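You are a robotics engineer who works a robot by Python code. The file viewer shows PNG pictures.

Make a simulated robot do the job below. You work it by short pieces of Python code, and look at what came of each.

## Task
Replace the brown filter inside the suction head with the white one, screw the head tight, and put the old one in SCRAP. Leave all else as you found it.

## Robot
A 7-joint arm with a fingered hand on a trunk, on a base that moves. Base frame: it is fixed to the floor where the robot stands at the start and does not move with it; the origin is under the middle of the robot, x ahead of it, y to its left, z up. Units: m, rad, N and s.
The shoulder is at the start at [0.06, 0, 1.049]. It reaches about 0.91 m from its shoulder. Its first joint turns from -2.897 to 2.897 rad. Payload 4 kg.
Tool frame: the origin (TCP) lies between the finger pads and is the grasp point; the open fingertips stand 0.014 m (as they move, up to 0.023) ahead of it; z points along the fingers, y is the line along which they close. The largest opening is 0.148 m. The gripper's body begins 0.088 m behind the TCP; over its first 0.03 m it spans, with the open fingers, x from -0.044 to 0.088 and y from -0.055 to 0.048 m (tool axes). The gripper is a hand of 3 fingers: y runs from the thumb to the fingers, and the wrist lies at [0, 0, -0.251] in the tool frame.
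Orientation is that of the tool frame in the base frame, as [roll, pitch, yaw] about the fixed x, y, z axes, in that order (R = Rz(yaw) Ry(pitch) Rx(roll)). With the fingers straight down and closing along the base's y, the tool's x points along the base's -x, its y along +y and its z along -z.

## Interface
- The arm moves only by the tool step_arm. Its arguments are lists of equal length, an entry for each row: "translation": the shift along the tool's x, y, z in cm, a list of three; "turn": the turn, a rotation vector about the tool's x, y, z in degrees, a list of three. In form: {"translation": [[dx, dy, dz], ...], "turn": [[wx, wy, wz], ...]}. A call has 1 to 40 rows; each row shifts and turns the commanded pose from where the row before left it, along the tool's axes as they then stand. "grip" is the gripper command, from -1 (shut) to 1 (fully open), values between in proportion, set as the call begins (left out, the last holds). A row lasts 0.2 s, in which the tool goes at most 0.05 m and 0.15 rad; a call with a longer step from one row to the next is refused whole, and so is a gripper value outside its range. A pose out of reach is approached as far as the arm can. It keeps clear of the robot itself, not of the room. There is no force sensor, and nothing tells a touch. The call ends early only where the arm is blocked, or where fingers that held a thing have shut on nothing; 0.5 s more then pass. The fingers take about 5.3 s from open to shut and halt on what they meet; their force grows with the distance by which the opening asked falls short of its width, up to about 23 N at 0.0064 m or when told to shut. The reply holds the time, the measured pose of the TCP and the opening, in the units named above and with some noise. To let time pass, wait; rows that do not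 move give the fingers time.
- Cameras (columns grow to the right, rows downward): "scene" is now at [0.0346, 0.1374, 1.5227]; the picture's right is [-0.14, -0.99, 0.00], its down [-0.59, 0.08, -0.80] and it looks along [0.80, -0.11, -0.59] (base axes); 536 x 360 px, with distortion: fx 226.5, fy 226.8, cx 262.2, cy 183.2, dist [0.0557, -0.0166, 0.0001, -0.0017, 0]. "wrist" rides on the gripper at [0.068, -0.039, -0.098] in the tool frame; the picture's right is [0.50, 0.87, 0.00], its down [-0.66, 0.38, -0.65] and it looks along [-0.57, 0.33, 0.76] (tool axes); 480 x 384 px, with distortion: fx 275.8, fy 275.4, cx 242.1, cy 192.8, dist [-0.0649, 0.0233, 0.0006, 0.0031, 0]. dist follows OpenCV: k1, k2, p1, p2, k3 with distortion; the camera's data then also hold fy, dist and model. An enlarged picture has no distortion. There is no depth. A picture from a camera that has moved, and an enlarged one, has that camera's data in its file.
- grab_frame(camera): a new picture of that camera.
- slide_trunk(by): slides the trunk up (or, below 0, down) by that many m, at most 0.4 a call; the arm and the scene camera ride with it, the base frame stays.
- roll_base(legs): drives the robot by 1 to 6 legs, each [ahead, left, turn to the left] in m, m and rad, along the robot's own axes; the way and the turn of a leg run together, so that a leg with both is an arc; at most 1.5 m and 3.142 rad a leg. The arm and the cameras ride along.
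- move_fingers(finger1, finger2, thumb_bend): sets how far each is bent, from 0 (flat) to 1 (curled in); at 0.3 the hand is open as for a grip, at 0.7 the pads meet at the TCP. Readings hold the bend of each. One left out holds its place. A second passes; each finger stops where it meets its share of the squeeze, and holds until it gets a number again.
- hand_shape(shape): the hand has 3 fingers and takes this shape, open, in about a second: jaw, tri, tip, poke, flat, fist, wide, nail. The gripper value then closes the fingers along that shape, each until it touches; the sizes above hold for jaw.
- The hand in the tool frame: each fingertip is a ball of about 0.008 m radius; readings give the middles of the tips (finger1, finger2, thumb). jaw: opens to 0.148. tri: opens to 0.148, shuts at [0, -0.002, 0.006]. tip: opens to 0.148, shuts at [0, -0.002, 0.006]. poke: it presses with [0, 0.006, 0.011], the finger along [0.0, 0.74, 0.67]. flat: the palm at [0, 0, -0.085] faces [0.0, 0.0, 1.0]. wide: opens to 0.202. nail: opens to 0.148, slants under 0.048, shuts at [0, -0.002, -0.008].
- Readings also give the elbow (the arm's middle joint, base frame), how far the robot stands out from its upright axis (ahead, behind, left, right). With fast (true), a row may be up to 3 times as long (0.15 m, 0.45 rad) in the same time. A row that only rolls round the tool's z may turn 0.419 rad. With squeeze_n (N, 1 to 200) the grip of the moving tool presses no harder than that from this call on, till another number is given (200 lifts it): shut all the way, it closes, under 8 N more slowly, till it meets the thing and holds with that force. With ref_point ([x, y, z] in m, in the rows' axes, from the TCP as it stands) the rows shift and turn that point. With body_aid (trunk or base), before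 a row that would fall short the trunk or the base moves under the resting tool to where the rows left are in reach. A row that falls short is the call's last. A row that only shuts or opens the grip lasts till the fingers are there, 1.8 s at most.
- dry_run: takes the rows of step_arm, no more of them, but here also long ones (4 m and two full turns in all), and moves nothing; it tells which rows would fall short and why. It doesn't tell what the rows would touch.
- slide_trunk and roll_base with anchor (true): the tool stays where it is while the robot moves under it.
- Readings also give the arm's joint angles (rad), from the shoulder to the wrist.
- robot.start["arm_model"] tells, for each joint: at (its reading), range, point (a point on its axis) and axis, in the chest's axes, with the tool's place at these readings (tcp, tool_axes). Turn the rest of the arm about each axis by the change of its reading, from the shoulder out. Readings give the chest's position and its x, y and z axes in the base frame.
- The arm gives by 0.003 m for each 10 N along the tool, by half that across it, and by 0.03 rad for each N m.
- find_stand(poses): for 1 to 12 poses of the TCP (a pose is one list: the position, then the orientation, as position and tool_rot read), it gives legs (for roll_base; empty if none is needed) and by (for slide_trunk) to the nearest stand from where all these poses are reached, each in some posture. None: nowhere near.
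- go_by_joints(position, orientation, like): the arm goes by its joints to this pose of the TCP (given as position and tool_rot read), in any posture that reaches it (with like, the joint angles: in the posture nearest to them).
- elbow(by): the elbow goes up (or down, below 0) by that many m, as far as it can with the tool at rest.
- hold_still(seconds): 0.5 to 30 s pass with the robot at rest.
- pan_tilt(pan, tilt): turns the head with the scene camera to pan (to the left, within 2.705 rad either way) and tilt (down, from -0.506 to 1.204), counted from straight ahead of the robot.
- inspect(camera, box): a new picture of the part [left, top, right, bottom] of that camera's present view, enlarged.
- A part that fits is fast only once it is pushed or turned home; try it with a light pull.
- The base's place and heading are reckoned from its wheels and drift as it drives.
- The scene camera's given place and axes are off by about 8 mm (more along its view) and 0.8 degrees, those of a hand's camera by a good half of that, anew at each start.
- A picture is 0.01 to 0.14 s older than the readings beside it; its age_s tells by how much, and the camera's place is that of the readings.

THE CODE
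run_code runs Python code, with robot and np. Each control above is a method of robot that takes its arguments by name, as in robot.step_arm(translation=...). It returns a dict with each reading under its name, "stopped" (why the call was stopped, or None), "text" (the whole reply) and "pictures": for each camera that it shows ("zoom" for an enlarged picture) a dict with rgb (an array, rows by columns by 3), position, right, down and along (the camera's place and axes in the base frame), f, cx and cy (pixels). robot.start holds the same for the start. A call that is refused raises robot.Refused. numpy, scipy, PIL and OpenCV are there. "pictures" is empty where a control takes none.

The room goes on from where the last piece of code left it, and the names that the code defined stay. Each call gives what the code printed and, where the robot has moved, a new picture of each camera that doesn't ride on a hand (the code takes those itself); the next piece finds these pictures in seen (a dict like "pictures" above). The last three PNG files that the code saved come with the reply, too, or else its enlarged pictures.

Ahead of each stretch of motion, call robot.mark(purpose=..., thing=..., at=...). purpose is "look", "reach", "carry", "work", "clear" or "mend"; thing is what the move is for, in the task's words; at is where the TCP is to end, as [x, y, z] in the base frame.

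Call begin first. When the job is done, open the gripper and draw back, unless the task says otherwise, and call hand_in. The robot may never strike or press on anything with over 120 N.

Request:
begin()

```text
The code runs in /workdir/runs/start0.
clock: 0.0
position: [0.3164, -0.1481, 1.0558]
tool_rot: [-3.141, 0.0, -3.139]
finger_gap: 0.148
shape: jaw
bend: [0.3, 0.3, 0.3]
fingertips: [[0.0709, 0.0408, 0.0065], [-0.0705, 0.0417, 0.0056], [0.0001, -0.0821, 0.0064]]
joint angles: [0.319, -0.164, -0.18, 2.096, -0.031, 1.208, -2.056]
elbow: [0.041, -0.0, 1.3866]
trunk travel left (down, up): [-0.484, 0.106]
robot x, y, heading: [0.0041, -0.0004, -0.001]
stands out: [0.4, 0.285, 0.325, 0.261]
chest position: [-0.0004, -0.0003, 1.0488]
chest axes: [[1.0, 0.0, 0.0], [0.0, 1.0, 0.0], [0.0, 0.0, 1.0]]
head pan, tilt: [-0.143, 0.637]
at 0 s; pictures: scene
```

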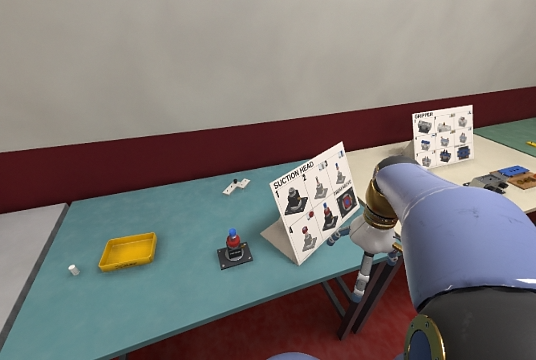

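```python
from PIL import Image
print(robot.start.keys())
print(robot.start['arm_model'])
def save(p,name,scale=1):
    im=Image.fromarray(np.asarray(p['rgb']).astype(np.uint8))
    if scale!=1: im=im.resize((int(im.width*scale),int(im.height*scale)),Image.LANCZOS)
    im.save(name)
Z={}
for n,b in dict(card=[262,135,372,270],head=[205,215,270,280],tray=[55,215,175,295]).items():
    r=robot.inspect(camera='scene',box=b)
    p=r['pictures']['zoom'];Z[n]=p
    print({k:v for k,v in p.items() if k!='rgb'},p['rgb'].shape)
    save(p,n+'.png')
print(r['text'])
```

```text
dict_keys(['stopped', 'text', 'clock', 'position', 'tool_rot', 'finger_gap', 'shape', 'bend', 'fingertips', 'joint angles', 'elbow', 'trunk travel left (down, up)', 'robot x, y, heading', 'stands out', 'chest position', 'chest axes', 'head pan, tilt', 'pictures', 'arm_model'])
{'at': [0.31887, -0.16493, -0.18012, 2.09684, -0.03159, 1.20724, -2.056], 'range': [[-2.86234, 2.86234], [-1.46608, 2.05949], [-2.56563, 2.56563], [0.03491, 2.56563], [-2.86234, 2.86234], [-2.00713, 2.00713], [-3.00197, 3.00197]], 'point': [[0.06, 0.0, -0.1617], [0.06, 0.0, 0.0002], [0.0443, 0.0051, 0.0998], [0.0392, -0.0001, 0.3381], [0.1357, -0.0522, 0.3354], [0.3175, -0.1481, 0.2572], [0.3174, -0.1481, 0.1872]], 'axis': [[0.0, 0.0, -1.0], [0.3134, 0.9496, 0.0], [-0.1558, 0.0514, 0.9864], [0.4761, 0.8789, 0.0294], [0.8267, -0.436, -0.3557], [0.4665, 0.8845, -0.0001], [-0.0001, 0.0, -1.0]], 'slides': [False, False, False, False, False, False, False], 'tcp': [0.3174, -0.1481, 0.0065], 'tool_axes': [[-1.0, 0.0, 0.0001], [0.0, 1.0, 0.0], [-0.0001, 0.0, -1.0]]}
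{'position': array([0.0346, 0.1374, 1.5227]), 'right': array([-0.1421, -0.9899,  0.    ]), 'down': array([-0.5881,  0.0844, -0.8044]), 'along': array([ 0.7962, -0.1143, -0.5941]), 'f': 603.8, 'cx': 123.2, 'cy': 127.9, 'age_s': 0.049} (357, 536, 3)
{'position': array([0.0346, 0.1374, 1.5227]), 'right': array([-0.1421, -0.9899,  0.    ]), 'down': array([-0.5881,  0.0844, -0.8044]), 'along': array([ 0.7962, -0.1143, -0.5941]), 'f': 1260.2, 'cx': 404.4, 'cy': -175.7, 'age_s': 0.049} (357, 536, 3)
{'position': array([0.0346, 0.1374, 1.5227]), 'right': array([-0.1421, -0.9899,  0.    ]), 'down': array([-0.5881,  0.0844, -0.8044]), 'along': array([ 0.7962, -0.1143, -0.5941]), 'f': 1026.5, 'cx': 913.4, 'cy': -138.7, 'age_s': 0.049} (357, 536, 3)
4.53 times; it has an f, cx and cy of its own
at 0 s; pictures: card.png, head.png, tray.png
```

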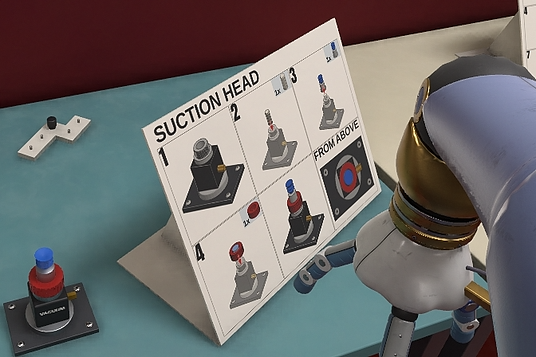

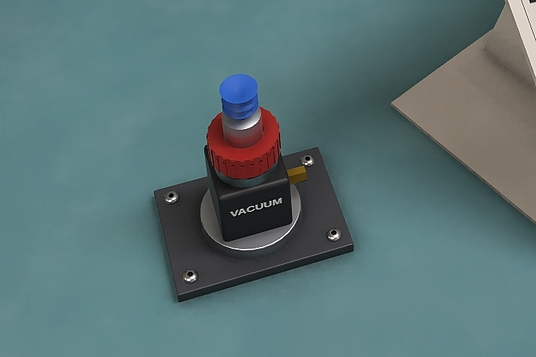

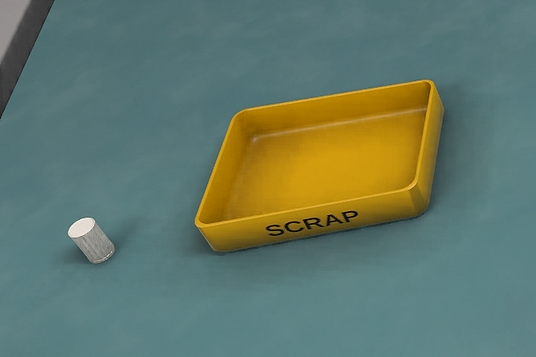

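```python
for n,b in dict(c1=[272,165,332,222],c2=[305,148,362,203],c3=[285,192,360,262]).items():
    r=robot.inspect(camera='scene',box=b)
    p=r['pictures']['zoom'];Z[n]=p
    save(p,n+'.png',2)
```

```text
at 0 s; pictures: c1.png, c2.png, c3.png
```

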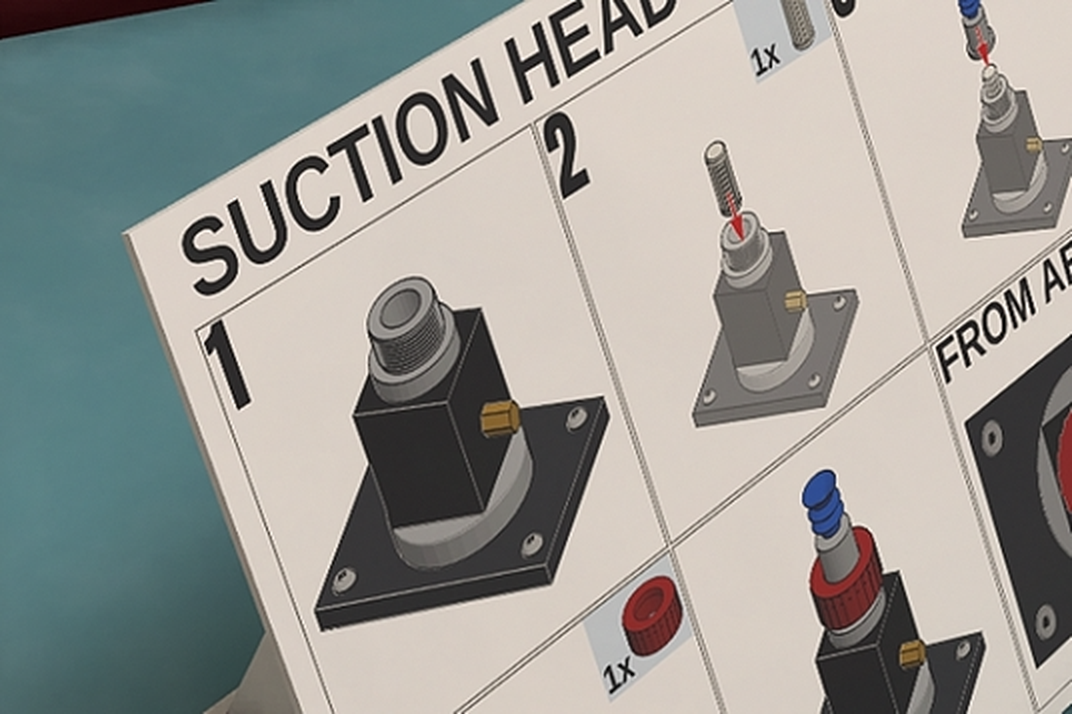

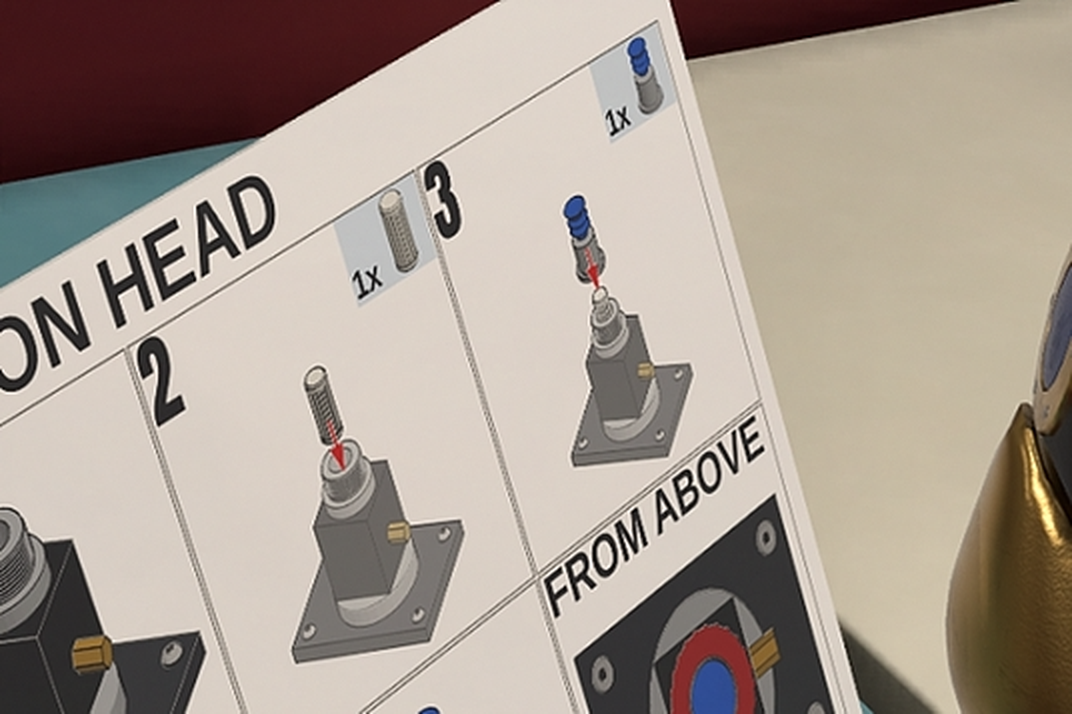

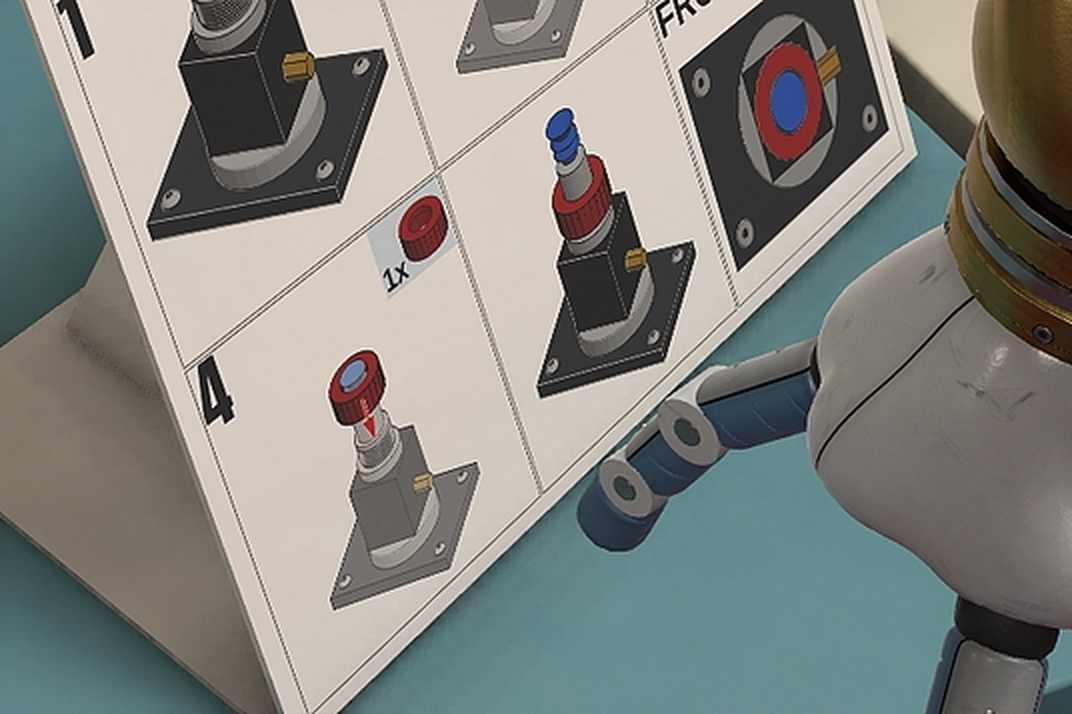

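```python
r=robot.grab_frame(camera='wrist');W0=r['pictures']['wrist'];print({k:v for k,v in W0.items() if k!='rgb'});save(W0,'w.png',2)
r=robot.grab_frame(camera='scene');S0=r['pictures']['scene'];print({k:v for k,v in S0.items() if k!='rgb'});save(S0,'s.png',2.5)
r=robot.inspect(camera='scene',box=[213,222,258,272]);Z['head2']=r['pictures']['zoom'];save(Z['head2'],'h.png',2);print({k:v for k,v in Z['head2'].items() if k!='rgb'})
print(r)
```

```text
{'position': array([ 0.2516, -0.1873,  1.1535]), 'right': array([-0.4998,  0.8661, -0.0013]), 'down': array([0.6545, 0.3786, 0.6545]), 'along': array([ 0.5675,  0.3261, -0.756 ]), 'f': 275.8, 'cx': 242.1, 'cy': 192.8, 'fy': 275.4, 'dist': array([-0.0649,  0.0233,  0.0006,  0.0031,  0.    ]), 'model': 'radial', 'age_s': 0.036}
{'position': array([0.0346, 0.1374, 1.5227]), 'right': array([-0.1421, -0.9899,  0.    ]), 'down': array([-0.5881,  0.0844, -0.8044]), 'along': array([ 0.7962, -0.1143, -0.5941]), 'f': 226.5, 'cx': 262.2, 'cy': 183.2, 'fy': 226.8, 'dist': array([ 0.0557, -0.0166,  0.0001, -0.0017,  0.    ]), 'model': 'radial', 'age_s': 0.049}
{'position': array([0.0346, 0.1374, 1.5227]), 'right': array([-0.1421, -0.9899,  0.    ]), 'down': array([-0.5881,  0.0844, -0.8044]), 'along': array([ 0.7962, -0.1143, -0.5941]), 'f': 1639.5, 'cx': 459.6, 'cy': -279.3, 'age_s': 0.049}
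{'stopped': None, 'text': '7.24 times; it has an f, cx and cy of its own', '7.24 times; it has an f, cx and cy of its own': '', 'pictures': {'zoom': {'position': array([0.0346, 0.1374, 1.5227]), 'right': array([-0.1421, -0.9899,  0.    ]), 'down': array([-0.5881,  0.0844, -0.8044]), 'along': array([ 0.7962, -0.1143, -0.5941]), 'f': 1639.5, 'cx': 459.6, 'cy': -279.3, 'age_s': 0.049, 'rgb': array([[[ 94, 127, 131],
        [ 92, 126, 129],
        [ 93, 127, 129],
        ...,
        [ 56,  76,  76],
        [ 58,  78,  78],
        [ 56,  76,  76]],

       [[ 92, 126, 129],
        [ 94, 128, 130],
        [ 93, 127, 130],
        ...,
        [ 57,  77,  77],
        [ 57,  77,  76],
        [ 56,  76,  76]],

       [[ 93, 128, 130],
        [ 94, 128, 131],
        [ 93, 127, 130],
        ...,
        [ 55,  76,  75],
        [ 55,  75,  75],
        [ 56,  76,  75]],

       ...,

       [[ 93, 131, 134],
        [ 92, 130, 134],
        [ 91, 129, 133],
        ...,
        [ 97, 132, 136],
        [ 98, 134, 138],
        [ 98, 134, 138]],

       [[ 92, 130, 133],
        [ 91, 129, 133],
        [ 91, 129, 134],
        ...,
        [ 97, 132, 135],
        [ 98, 133, 137],
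        [ 99, 134, 138]],

       [[ 93, 132, 133],
        [ 91, 131, 133],
        [ 90, 129, 133],
        ...,
        [ 97, 132, 135],
        [ 97, 132, 135],
        [ 98, 132, 136]]], shape=(357, 536, 3), dtype=uint8)}}}
at 0 s; pictures: w.png, s.png, h.png
```

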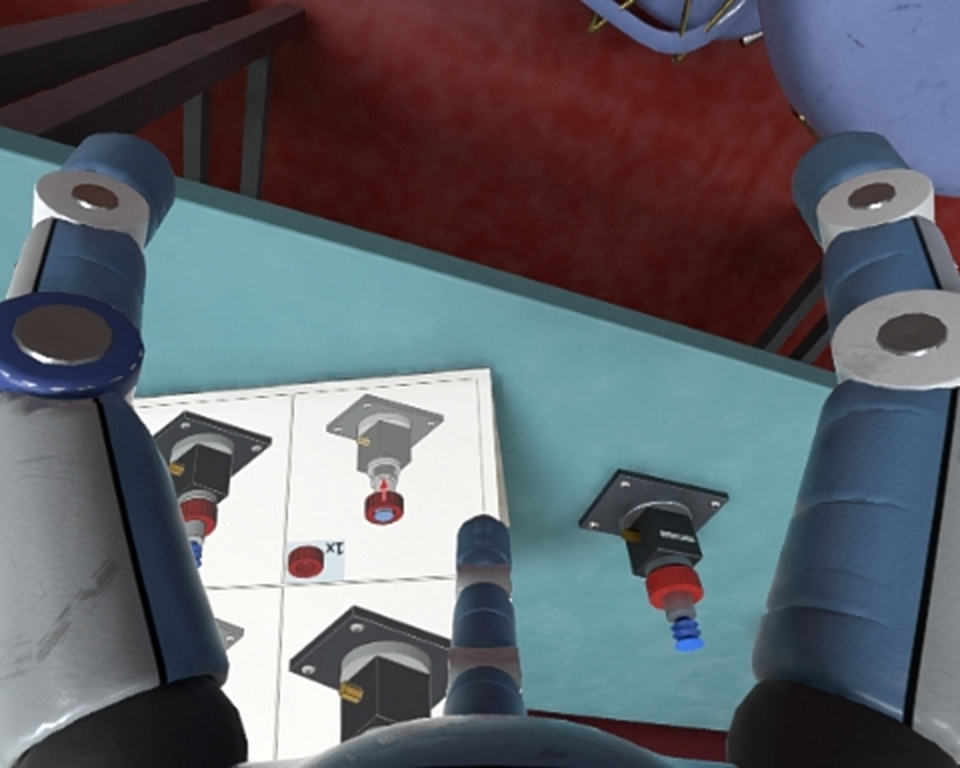

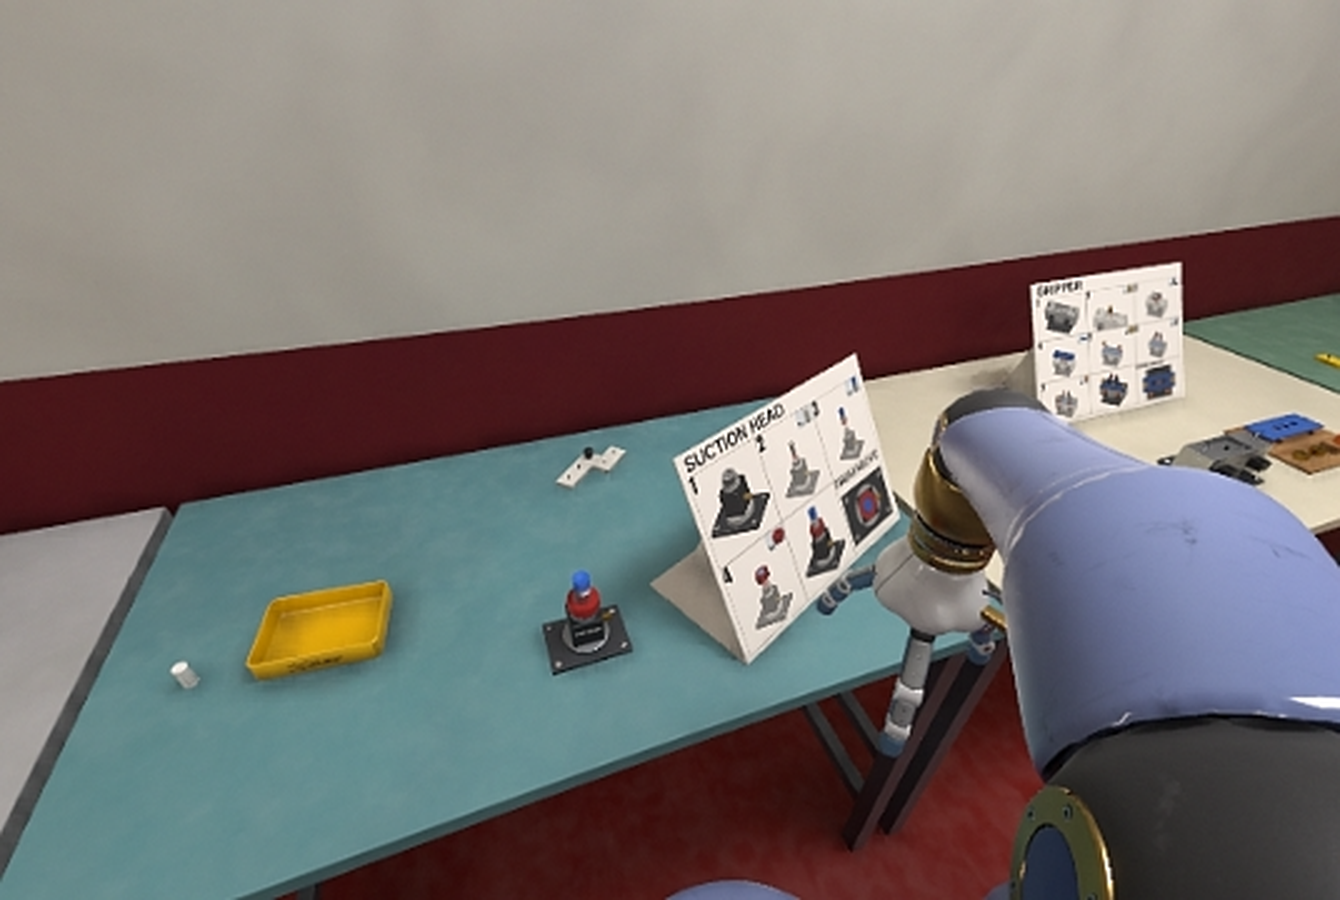

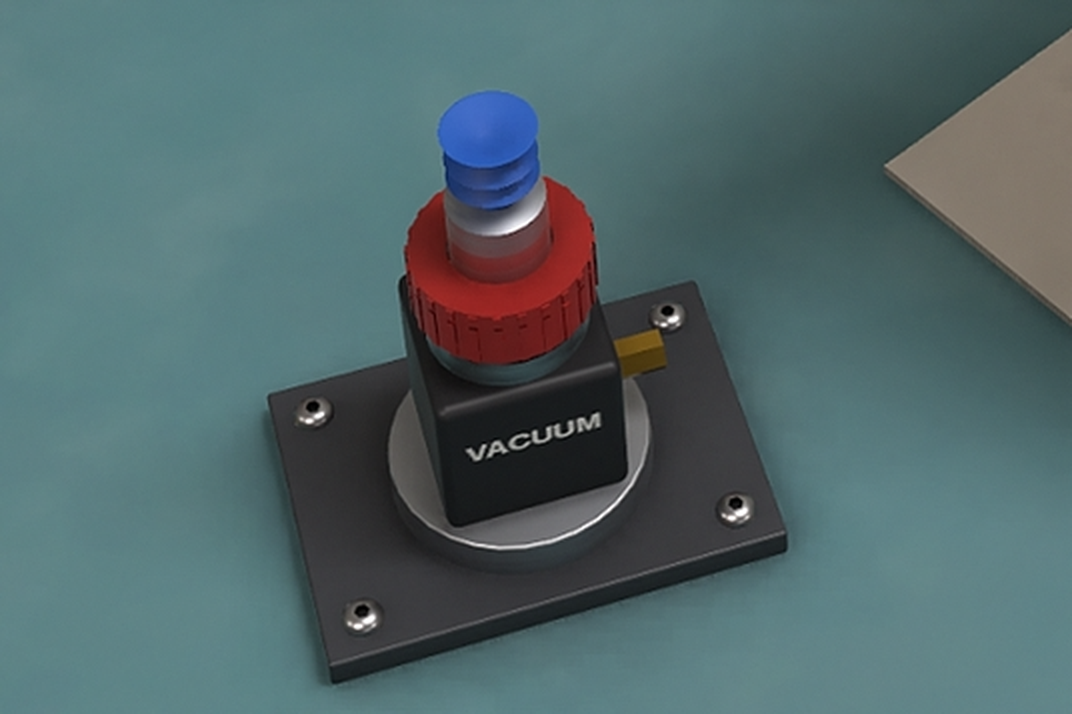

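```python
import cv2
from scipy.spatial.transform import Rotation as Rot
np.set_printoptions(precision=4,suppress=True,linewidth=160)
def info(p): return {k:v for k,v in p.items() if k!='rgb'}
def zoom(cam,box,name=None,scale=2):
    p=robot.inspect(camera=cam,box=[int(round(b)) for b in box])['pictures']['zoom']
    if name: save(p,name+'.png',scale);Z[name]=p
    return p
def axes(p):
    A=np.array([p['right'],p['down'],p['along']],float).T
    u,s,vt=np.linalg.svd(A);return u@vt
def ray(p,uv,scale=1):
    u=(uv[0]+.5)/scale-.5;v=(uv[1]+.5)/scale-.5
    K=np.array([[p['f'],0,p['cx']],[0,p.get('fy',p['f']),p['cy']],[0,0,1]])
    d=np.array(p.get('dist',np.zeros(5)),float)
    x=cv2.undistortPoints(np.array([[[u,v]]],float),K,d)[0,0]
    w=axes(p)@np.array([x[0],x[1],1.]);return np.array(p['position'],float),w/np.linalg.norm(w)
def proj(p,X,scale=1):
    X=np.atleast_2d(X).astype(float);c=(X-p['position'])@axes(p)
    K=np.array([[p['f'],0,p['cx']],[0,p.get('fy',p['f']),p['cy']],[0,0,1]])
    d=np.array(p.get('dist',np.zeros(5)),float)
    uv=cv2.projectPoints(c,np.zeros(3),np.zeros(3),K,d)[0][:,0]
    return ((uv+.5)*scale-.5).squeeze()
def onz(p,uv,z,scale=1):
    o,w=ray(p,uv,scale);return o+w*(z-o[2])/w[2]
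def tri(*rays):
    A=np.zeros((3,3));b=np.zeros(3)
    for o,w in rays:
        M=np.eye(3)-np.outer(w,w);A+=M;b+=M@o
    X=np.linalg.solve(A,b)
    return X,[round(float(np.linalg.norm(np.cross(X-o,w))),4) for o,w in rays]
p=zoom('wrist',[280,228,380,332],'wh0');print(info(p))
p=zoom('scene',[60,255,90,285],'fil0');print(info(p))
p=zoom('scene',[215,170,255,200],'other0');print(info(p))
```

```text
{'position': array([ 0.2516, -0.1873,  1.1535]), 'right': array([-0.4998,  0.8661, -0.0013]), 'down': array([0.6545, 0.3786, 0.6545]), 'along': array([ 0.5675,  0.3261, -0.756 ]), 'f': 985.6, 'cx': -79.5, 'cy': -126.3, 'age_s': 0.036}
{'position': array([0.0346, 0.1374, 1.5227]), 'right': array([-0.1421, -0.9899,  0.    ]), 'down': array([-0.5881,  0.0844, -0.8044]), 'along': array([ 0.7962, -0.1143, -0.5941]), 'f': 2776.0, 'cx': 2477.9, 'cy': -846.9, 'age_s': 0.049}
{'position': array([0.0346, 0.1374, 1.5227]), 'right': array([-0.1421, -0.9899,  0.    ]), 'down': array([-0.5881,  0.0844, -0.8044]), 'along': array([ 0.7962, -0.1143, -0.5941]), 'f': 2701.9, 'cx': 591.4, 'cy': 157.1, 'age_s': 0.049}
at 0 s; pictures: wh0.png, fil0.png, other0.png
```

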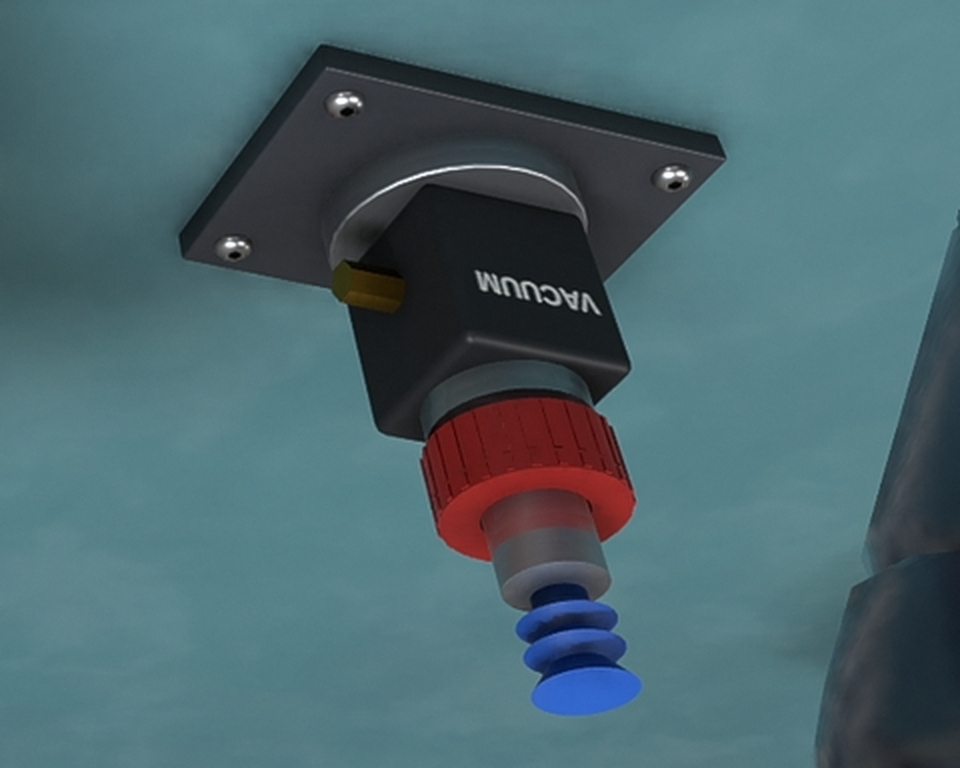

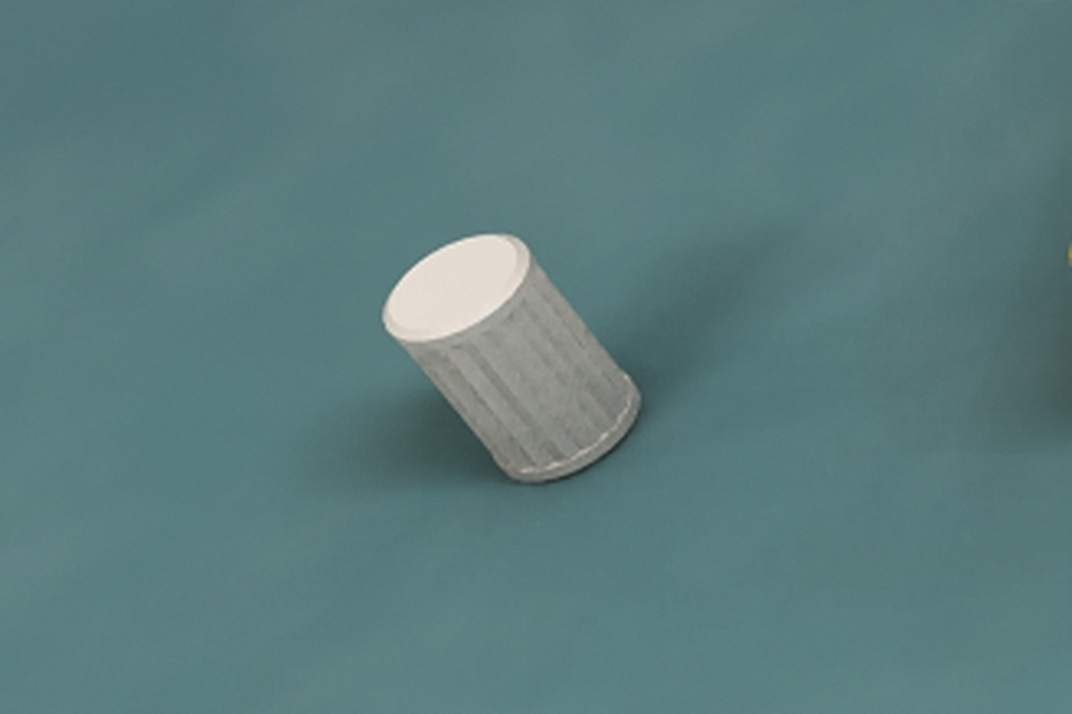

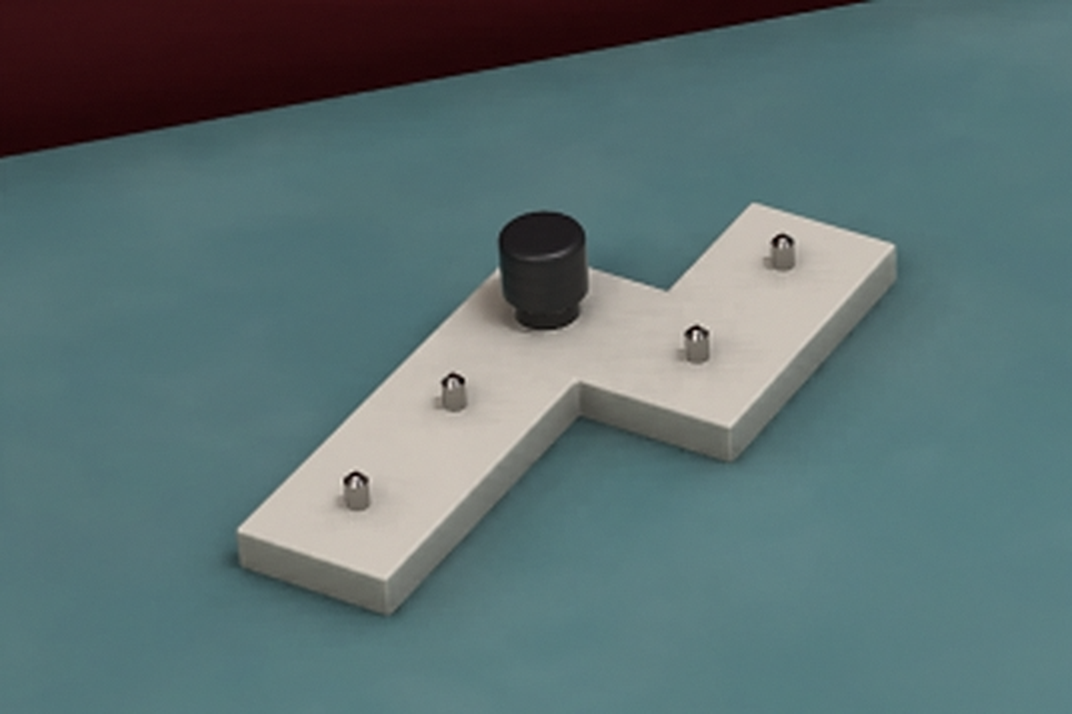

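```python
a=Z['head2'];b=Z['wh0']
pairs=dict(cup=((488,128),(586,691)),
 sFR=((736,503),(347,111)),sFL=((362,610),(676,184)),sBR=((667,310),(235,254)),
 cFR=((787,532),(328,68)),cFL=((330,666),(725,157)),cBR=((694,282),(184,257)),
 cFRb=((787,549),(321,45)),cFLb=((333,684),(718,135)))
P={}
for k,(u,v) in pairs.items():
    P[k],e=tri(ray(a,u,2),ray(b,v,2));print(k,P[k],e)
zt=(P['cFRb'][2]+P['cFLb'][2])/2
print('filter',onz(Z['fil0'],(568,424),zt,2))
for n,uv in dict(tray1=(255,680),tray2=(385,655),tray3=(392,600),cardFL=(748,663),cardBL=(651,583),cardFR=(902,515),edge1=(250,897),edge2=(900,655),tabBL=(180,505),tabL=(0,880)).items(): print(n,onz(S0,uv,zt,2.5))
print('card top',tri(ray(S0,(748,663),2.5),ray(W0,(490,369),2)))
```

```text
cup [0.5399 0.1617 0.9675] [0.0011, 0.0011]
sFR [0.5223 0.1123 0.845 ] [0.0007, 0.0007]
sFL [0.5029 0.202  0.847 ] [0.0004, 0.0004]
sBR [0.5824 0.124  0.8459] [0.0011, 0.0011]
cFR [0.5147 0.1008 0.8418] [0.0006, 0.0006]
cFL [0.4919 0.2098 0.8428] [0.0004, 0.0004]
cBR [0.5934 0.1162 0.8427] [0.0015, 0.0015]
cFRb [0.5153 0.1009 0.8341] [0.0006, 0.0006]
cFLb [0.4914 0.2098 0.8363] [0.0005, 0.0005]
filter [0.5568 0.6718 0.8352]
tray1 [0.548  0.5944 0.8352]
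tray2 [0.5602 0.4381 0.8352]
tray3 [0.6577 0.4509 0.8352]
cardFL [ 0.4737 -0.0525  0.8352]
cardBL [0.632  0.0599 0.8352]
cardFR [ 0.7263 -0.4061  0.8352]
edge1 [0.2989 0.5001 0.8352]
edge2 [ 0.458  -0.2633  0.8352]
tabBL [0.9394 0.8667 0.8352]
tabL [0.352  0.7491 0.8352]
card top (array([ 0.4762, -0.0535,  0.8317]), [0.0002, 0.0002])
at 0 s; pictures: none, as the robot has not moved
```

```python
AM=robot.start['arm_model']
def fk(q,full=False):
    Rr=np.eye(3);t=np.zeros(3);pts=[]
    for i in range(7):
        ax=np.array(AM['axis'][i],float);ax/=np.linalg.norm(ax);pt=np.array(AM['point'][i])
        pts.append(Rr@pt+t)
        Ri=Rot.from_rotvec(ax*(q[i]-AM['at'][i])).as_matrix()
        t=t+Rr@(pt-Ri@pt);Rr=Rr@Ri
    p=Rr@np.array(AM['tcp'])+t;Rt=Rr@np.array(AM['tool_axes']).T
    return (p,Rt,pts) if full else (p,Rt)
pts=np.array(AM['point']);print(np.linalg.norm(pts[3]-pts[1]),np.linalg.norm(pts[5]-pts[3]))
o=[np.pi,0,np.pi]
r=robot.find_stand(poses=[[0.542,0.162,0.92]+o,[0.542,0.162,1.03]+o,[0.557,0.672,0.87]+o,[0.557,0.672,0.97]+o,[0.61,0.52,0.9]+o])
print(r['text'])
f=Z['fil0']
B=onz(f,(568,424),zt,2)
for h in (0.03,0.035,0.04,0.045): print(h,proj(f,B+[0,0,h],2))
print(np.linalg.norm(onz(f,(384,322),zt+.038,2)-onz(f,(529,252),zt+.038,2)))
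import inspect
print([m for m in dir(robot) if not m.startswith('_')])
p=zoom('scene',[0,270,400,360],'low')
```

```text
0.3385395988654799 0.3254223409663203
legs: [[0.225, 0.225, 0.0]]
by: 0.1
0.03 [463.0682 294.8819]
0.035 [445.0898 272.7595]
0.04 [426.9668 250.4593]
0.045 [408.6977 227.9792]
0.016263586063824255
['Refused', 'start']
at 0 s; pictures: scene, low.png
```

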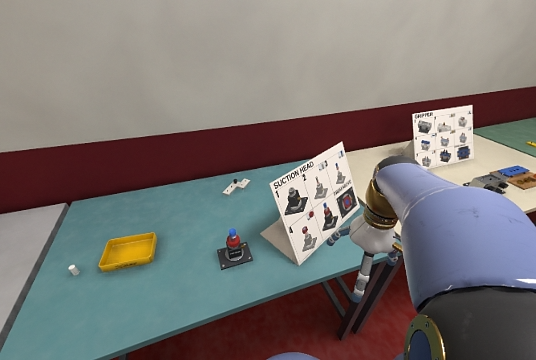

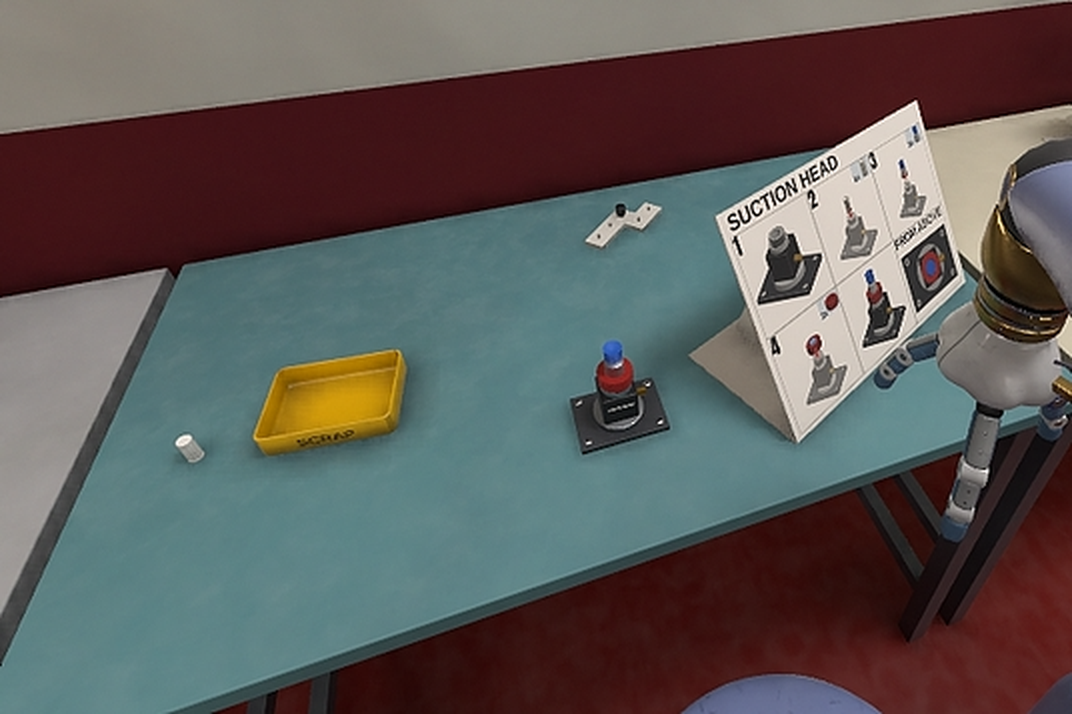

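```python
robot.mark(purpose='reach',thing='suction head',at=[0.357,0.162,1.056])
r=robot.roll_base(legs=[[0.04,0.31,0.0]]);L=r
print(r['text'])
S1=robot.grab_frame(camera='scene')['pictures']['scene'];save(S1,'s.png',2.5);print(info(S1))
W1=robot.grab_frame(camera='wrist')['pictures']['wrist'];save(W1,'w.png',2);print(info(W1))
```

```text
clock: 2.4
position: [0.3583, 0.1636, 1.0553]
tool_rot: [3.141, 0.0, -3.14]
finger_gap: 0.148
shape: jaw
bend: [0.3, 0.3, 0.3]
fingertips: [[0.0709, 0.0408, 0.0065], [-0.0705, 0.0417, 0.0056], [0.0001, -0.0821, 0.0064]]
joint angles: [0.319, -0.166, -0.18, 2.096, -0.031, 1.208, -2.056]
elbow: [0.0789, 0.3107, 1.3852]
trunk travel left (down, up): [-0.484, 0.106]
robot x, y, heading: [0.0437, 0.3112, 0.002]
stands out: [0.4, 0.306, 0.325, 0.294]
chest position: [0.0404, 0.3112, 1.0488]
chest axes: [[1.0, 0.0029, 0.0], [-0.0029, 1.0, 0.0001], [0.0, -0.0001, 1.0]]
head pan, tilt: [-0.143, 0.637]
{'position': array([0.0747, 0.4483, 1.5228]), 'right': array([-0.1392, -0.9903, -0.0001]), 'down': array([-0.5884,  0.0828, -0.8043]), 'along': array([ 0.7965, -0.1119, -0.5942]), 'f': 226.5, 'cx': 262.2, 'cy': 183.2, 'fy': 226.8, 'dist': array([ 0.0557, -0.0166,  0.0001, -0.0017,  0.    ]), 'model': 'radial', 'age_s': 0.035}
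{'position': array([0.2901, 0.1244, 1.1527]), 'right': array([-0.5018,  0.865 , -0.0014]), 'down': array([0.6537, 0.3804, 0.6542]), 'along': array([ 0.5664,  0.3273, -0.7563]), 'f': 275.8, 'cx': 242.1, 'cy': 192.8, 'fy': 275.4, 'dist': array([-0.0649,  0.0233,  0.0006,  0.0031,  0.    ]), 'model': 'radial', 'age_s': 0.056}
at 2 s; pictures: scene, s.png, w.png
```

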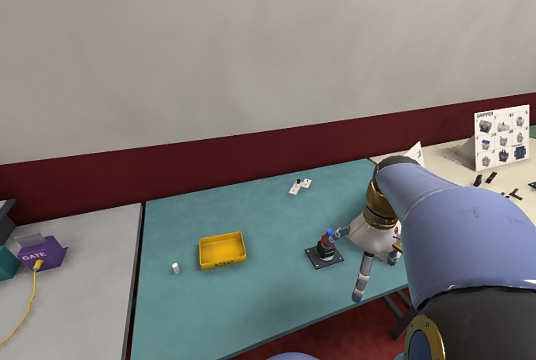

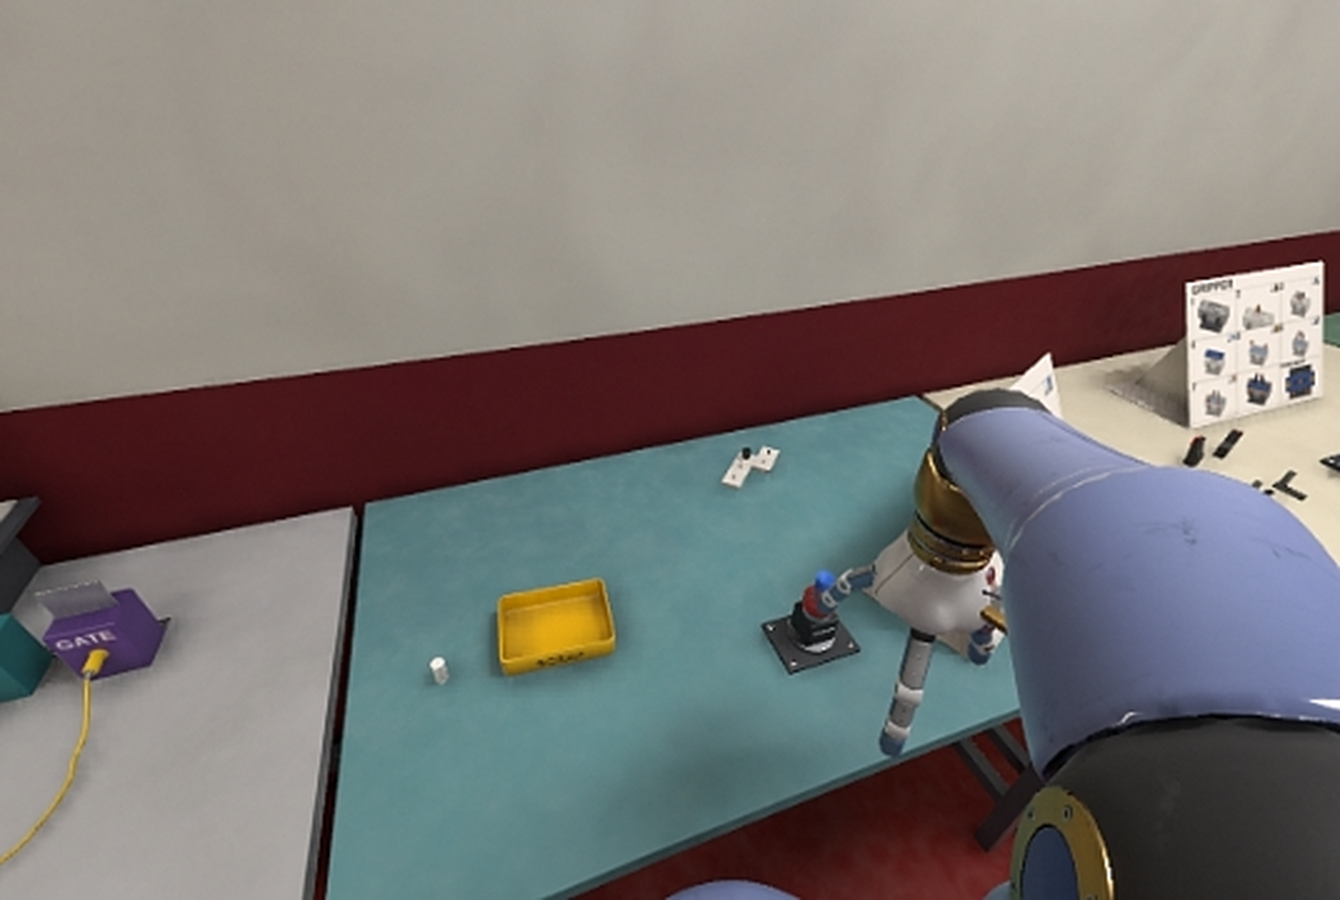

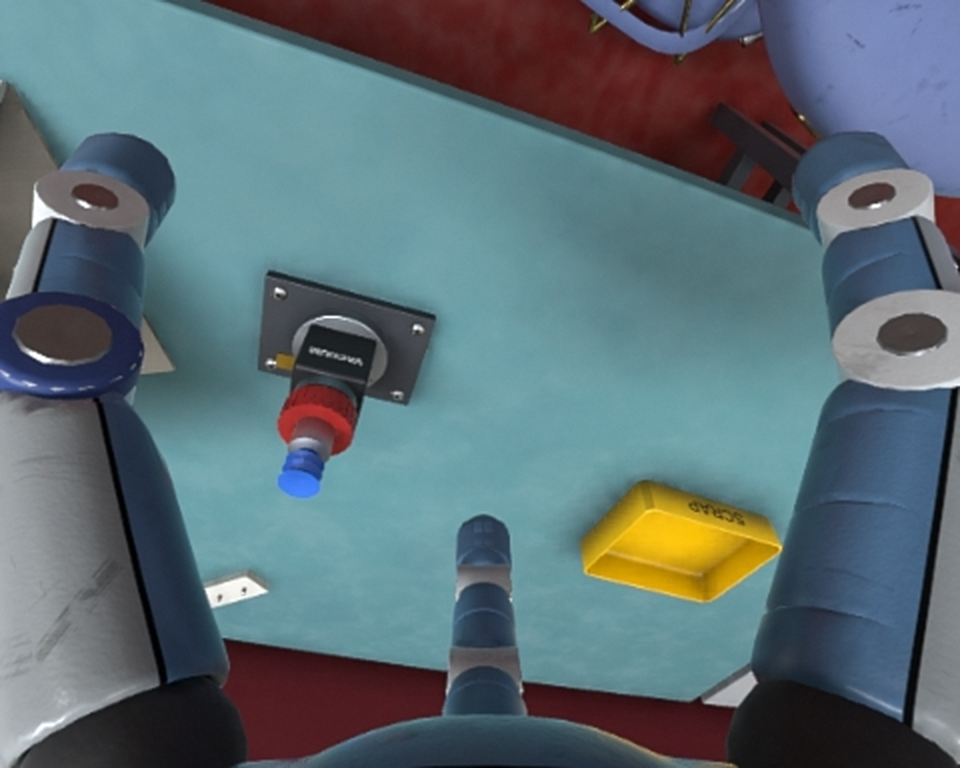

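```python
L1=L
p=zoom('wrist',[118,128,228,256],'wh1');print(info(p))
p=zoom('scene',[298,222,352,274],'sh1');print(info(p))
p=zoom('scene',[160,225,255,285],'st1');print(info(p))
```

```text
{'position': array([0.2901, 0.1244, 1.1527]), 'right': array([-0.5018,  0.865 , -0.0014]), 'down': array([0.6537, 0.3804, 0.6542]), 'along': array([ 0.5664,  0.3273, -0.7563]), 'f': 810.6, 'cx': 446.8, 'cy': 194.5, 'age_s': 0.056}
{'position': array([0.0747, 0.4483, 1.5228]), 'right': array([-0.1392, -0.9903, -0.0001]), 'down': array([-0.5884,  0.0828, -0.8043]), 'along': array([ 0.7965, -0.1119, -0.5942]), 'f': 1573.3, 'cx': -165.2, 'cy': -267.0, 'age_s': 0.035}
{'position': array([0.0747, 0.4483, 1.5228]), 'right': array([-0.1392, -0.9903, -0.0001]), 'down': array([-0.5884,  0.0828, -0.8043]), 'along': array([ 0.7965, -0.1119, -0.5942]), 'f': 1295.7, 'cx': 576.1, 'cy': -226.8, 'age_s': 0.035}
at 2 s; pictures: wh1.png, sh1.png, st1.png
```

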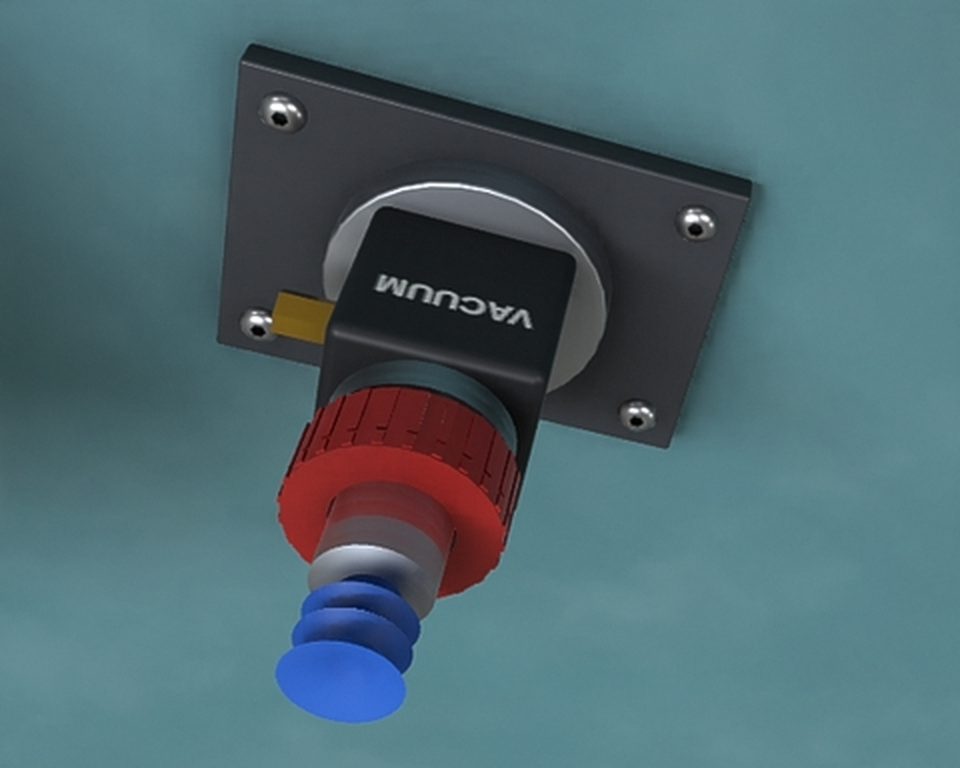

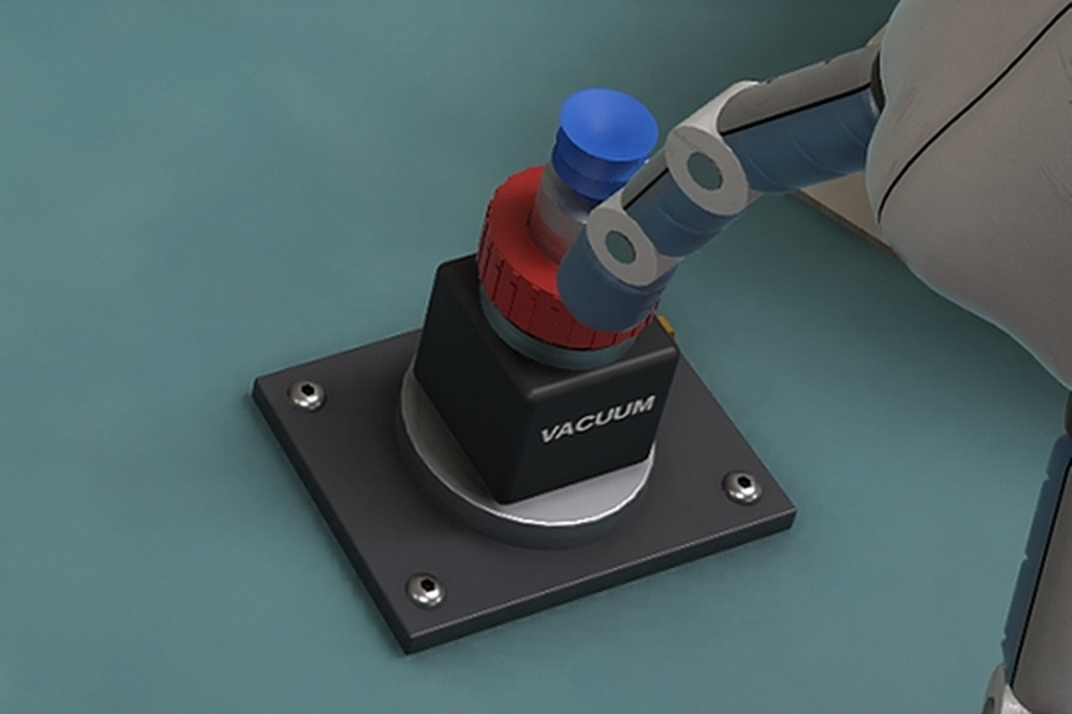

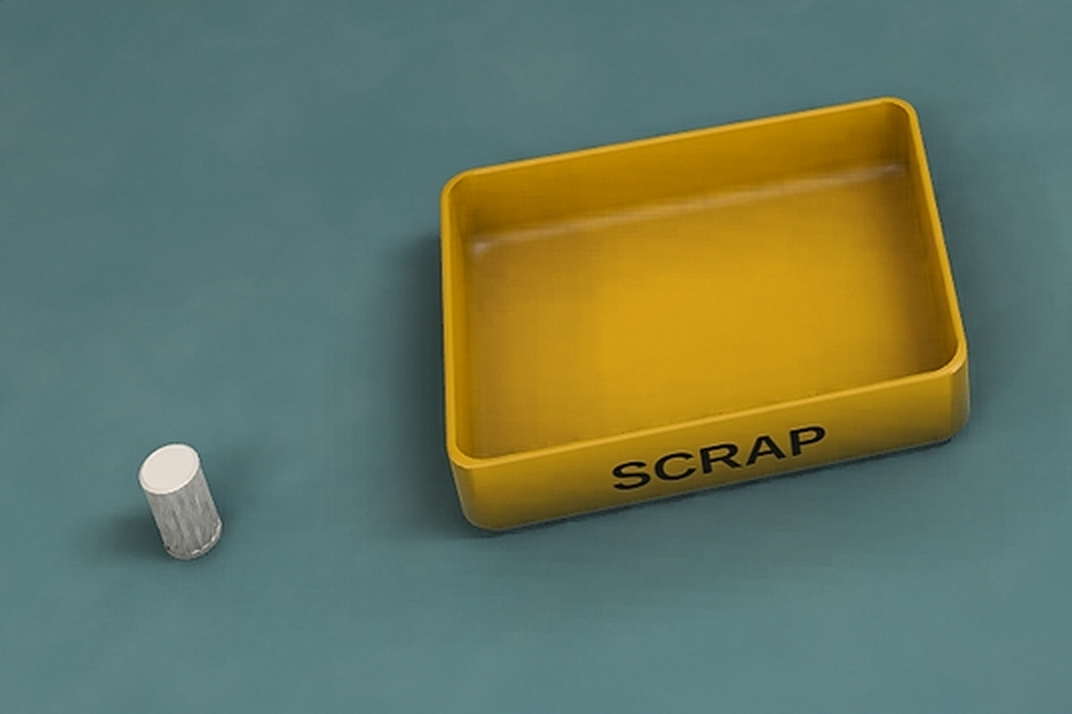

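```python
c=Z['sh1'];d=Z['wh1']
pairs1=dict(cup=((608,125),(341,682)),sFR=((742,482),(280,118)),sFL=((427,584),(695,229)),sBL=((308,390),(636,421)),
 cFR=((796,509),(241,62)),cFL=((409,638),(751,198)),cBL=((254,378),(667,448)),cFRb=((791,527),(250,43)),cFLb=((406,655),(752,180)))
P1={}
for k,(u,v) in pairs1.items():
    P1[k],e=tri(ray(c,u,2),ray(d,v,2));print(k,P1[k],e, *( (tri(ray(a,pairs[k][0],2),ray(c,u,2)),tri(ray(b,pairs[k][1],2),ray(d,v,2))) if k in pairs else ()))
print('filter top',tri(ray(Z['fil0'],(456,287),2),ray(Z['st1'],(169,469),2)))
print('card TR',tri(ray(S0,(856,353),2.5),ray(S1,(1051,353),2.5)))
TR=tri(ray(S0,(856,353),2.5),ray(S1,(1051,353),2.5))[0]
print('card TL',onz(S0,(674,458),TR[2],2.5))
# commanded-pose bookkeeping: tool straight down; a = roll about tool z from the start
R0=Rot.from_euler('xyz',[np.pi,0,np.pi+0.002]).as_matrix()
def Ra(a): return R0@Rot.from_rotvec([0,0,a]).as_matrix()
C=dict(p=np.array([0.3585,0.1637,1.0553]),a=0.0)
LOG=[]
def rows_for(path):
    p=C['p'].copy();a=C['a'];T=[];Wv=[]
    for q,b_ in path:
        T.append((Ra(a).T@(np.array(q)-p)*100).tolist());Wv.append([0,0,float(np.degrees(b_-a))]);p=np.array(q);a=b_
    return T,Wv
def line(p1,a1=None,step=0.03,rs=0.145,p0=None,a0=None):
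    p0=C['p'] if p0 is None else np.array(p0,float);a0=C['a'] if a0 is None else a0
    a1=a0 if a1 is None else a1;p1=np.array(p1,float)
    n=max(1,int(np.ceil(np.linalg.norm(p1-p0)/step-1e-9)),int(np.ceil(abs(a1-a0)/rs-1e-9)))
    return [(p0+(p1-p0)*i/n,a0+(a1-a0)*i/n) for i in range(1,n+1)]
def show(r):
    Rm=Rot.from_euler('xyz',r['tool_rot']).as_matrix()
    e=Rot.from_matrix(Ra(C['a']).T@Rm).as_rotvec()
    print('t',r['clock'],'stopped',r['stopped'],'cmd',C['p'],'a %.3f'%C['a'],'dpos mm',np.round((np.array(r['position'])-C['p'])*1e3,1),'drot',e,'gap',r['finger_gap'],'bend',r['bend'],'\n  tips',r['fingertips'],'q',r['joint angles'],'chest',r['chest position'])
def go(path,**kw):
    global L
    T,Wv=rows_for(path)
    r=robot.step_arm(translation=T,turn=Wv,**kw);L=r
    C['p']=np.array(path[-1][0],float);C['a']=path[-1][1]
    LOG.append((C['p'].copy(),C['a'],{k:v for k,v in r.items() if k!='pictures'}))
    show(r)
    if r['stopped']: print(r['text'])
    return r
def dry(path):
    T,Wv=rows_for(path);print(robot.dry_run(translation=T,turn=Wv)['text'])
def G(gap): return 2*gap/0.148-1
dry(line([0.541,0.162,1.01],4.7))
```

```text
cup [0.5474 0.1565 0.9571] [0.0034, 0.0034] (array([0.5394, 0.1622, 0.9643]), [0.0015, 0.0015]) (array([0.5333, 0.153 , 0.9722]), [0.0006, 0.0006])
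sFR [0.5363 0.1002 0.8209] [0.0016, 0.0016] (array([0.5198, 0.1126, 0.8453]), [0.0012, 0.0012]) (array([0.5133, 0.1023, 0.8552]), [0.0007, 0.0007])
sFL [0.5104 0.1962 0.8313] [0.0002, 0.0002] (array([0.5011, 0.2019, 0.848 ]), [0.0013, 0.0013]) (array([0.4949, 0.1909, 0.8553]), [0.0006, 0.0006])
sBL [0.57   0.2087 0.8348] [0.0015, 0.0015]
cFR [0.5291 0.0877 0.8167] [0.0015, 0.0015] (array([0.512 , 0.1011, 0.8426]), [0.0011, 0.0011]) (array([0.506 , 0.0912, 0.8523]), [0.0005, 0.0005])
cFL [0.4979 0.2046 0.8283] [0.0001, 0.0001] (array([0.4899, 0.2097, 0.8441]), [0.0013, 0.0013]) (array([0.4844, 0.1991, 0.8506]), [0.0008, 0.0008])
cBL [0.5777 0.2208 0.8317] [0.0013, 0.0013]
cFRb [0.5292 0.0871 0.8083] [0.0013, 0.0013] (array([0.5114, 0.1013, 0.8364]), [0.0013, 0.0013]) (array([0.5059, 0.0908, 0.8452]), [0.0007, 0.0007])
cFLb [0.4979 0.2043 0.8209] [0.0002, 0.0002] (array([0.4895, 0.2097, 0.8377]), [0.0013, 0.0013]) (array([0.4836, 0.1985, 0.8447]), [0.0007, 0.0007])
filter top (array([0.5474, 0.6641, 0.8757]), [0.0019, 0.0019])
card TR (array([ 0.841 , -0.3125,  1.101 ]), [0.0018, 0.0018])
card TL [0.5981 0.034  1.101 ]
every row is in reach
fingertips at the last pose, as now bent (base frame): [[0.501, 0.09, 1.004], [0.499, 0.232, 1.003], [0.623, 0.163, 1.004]]
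at 2 s; pictures: scene
```

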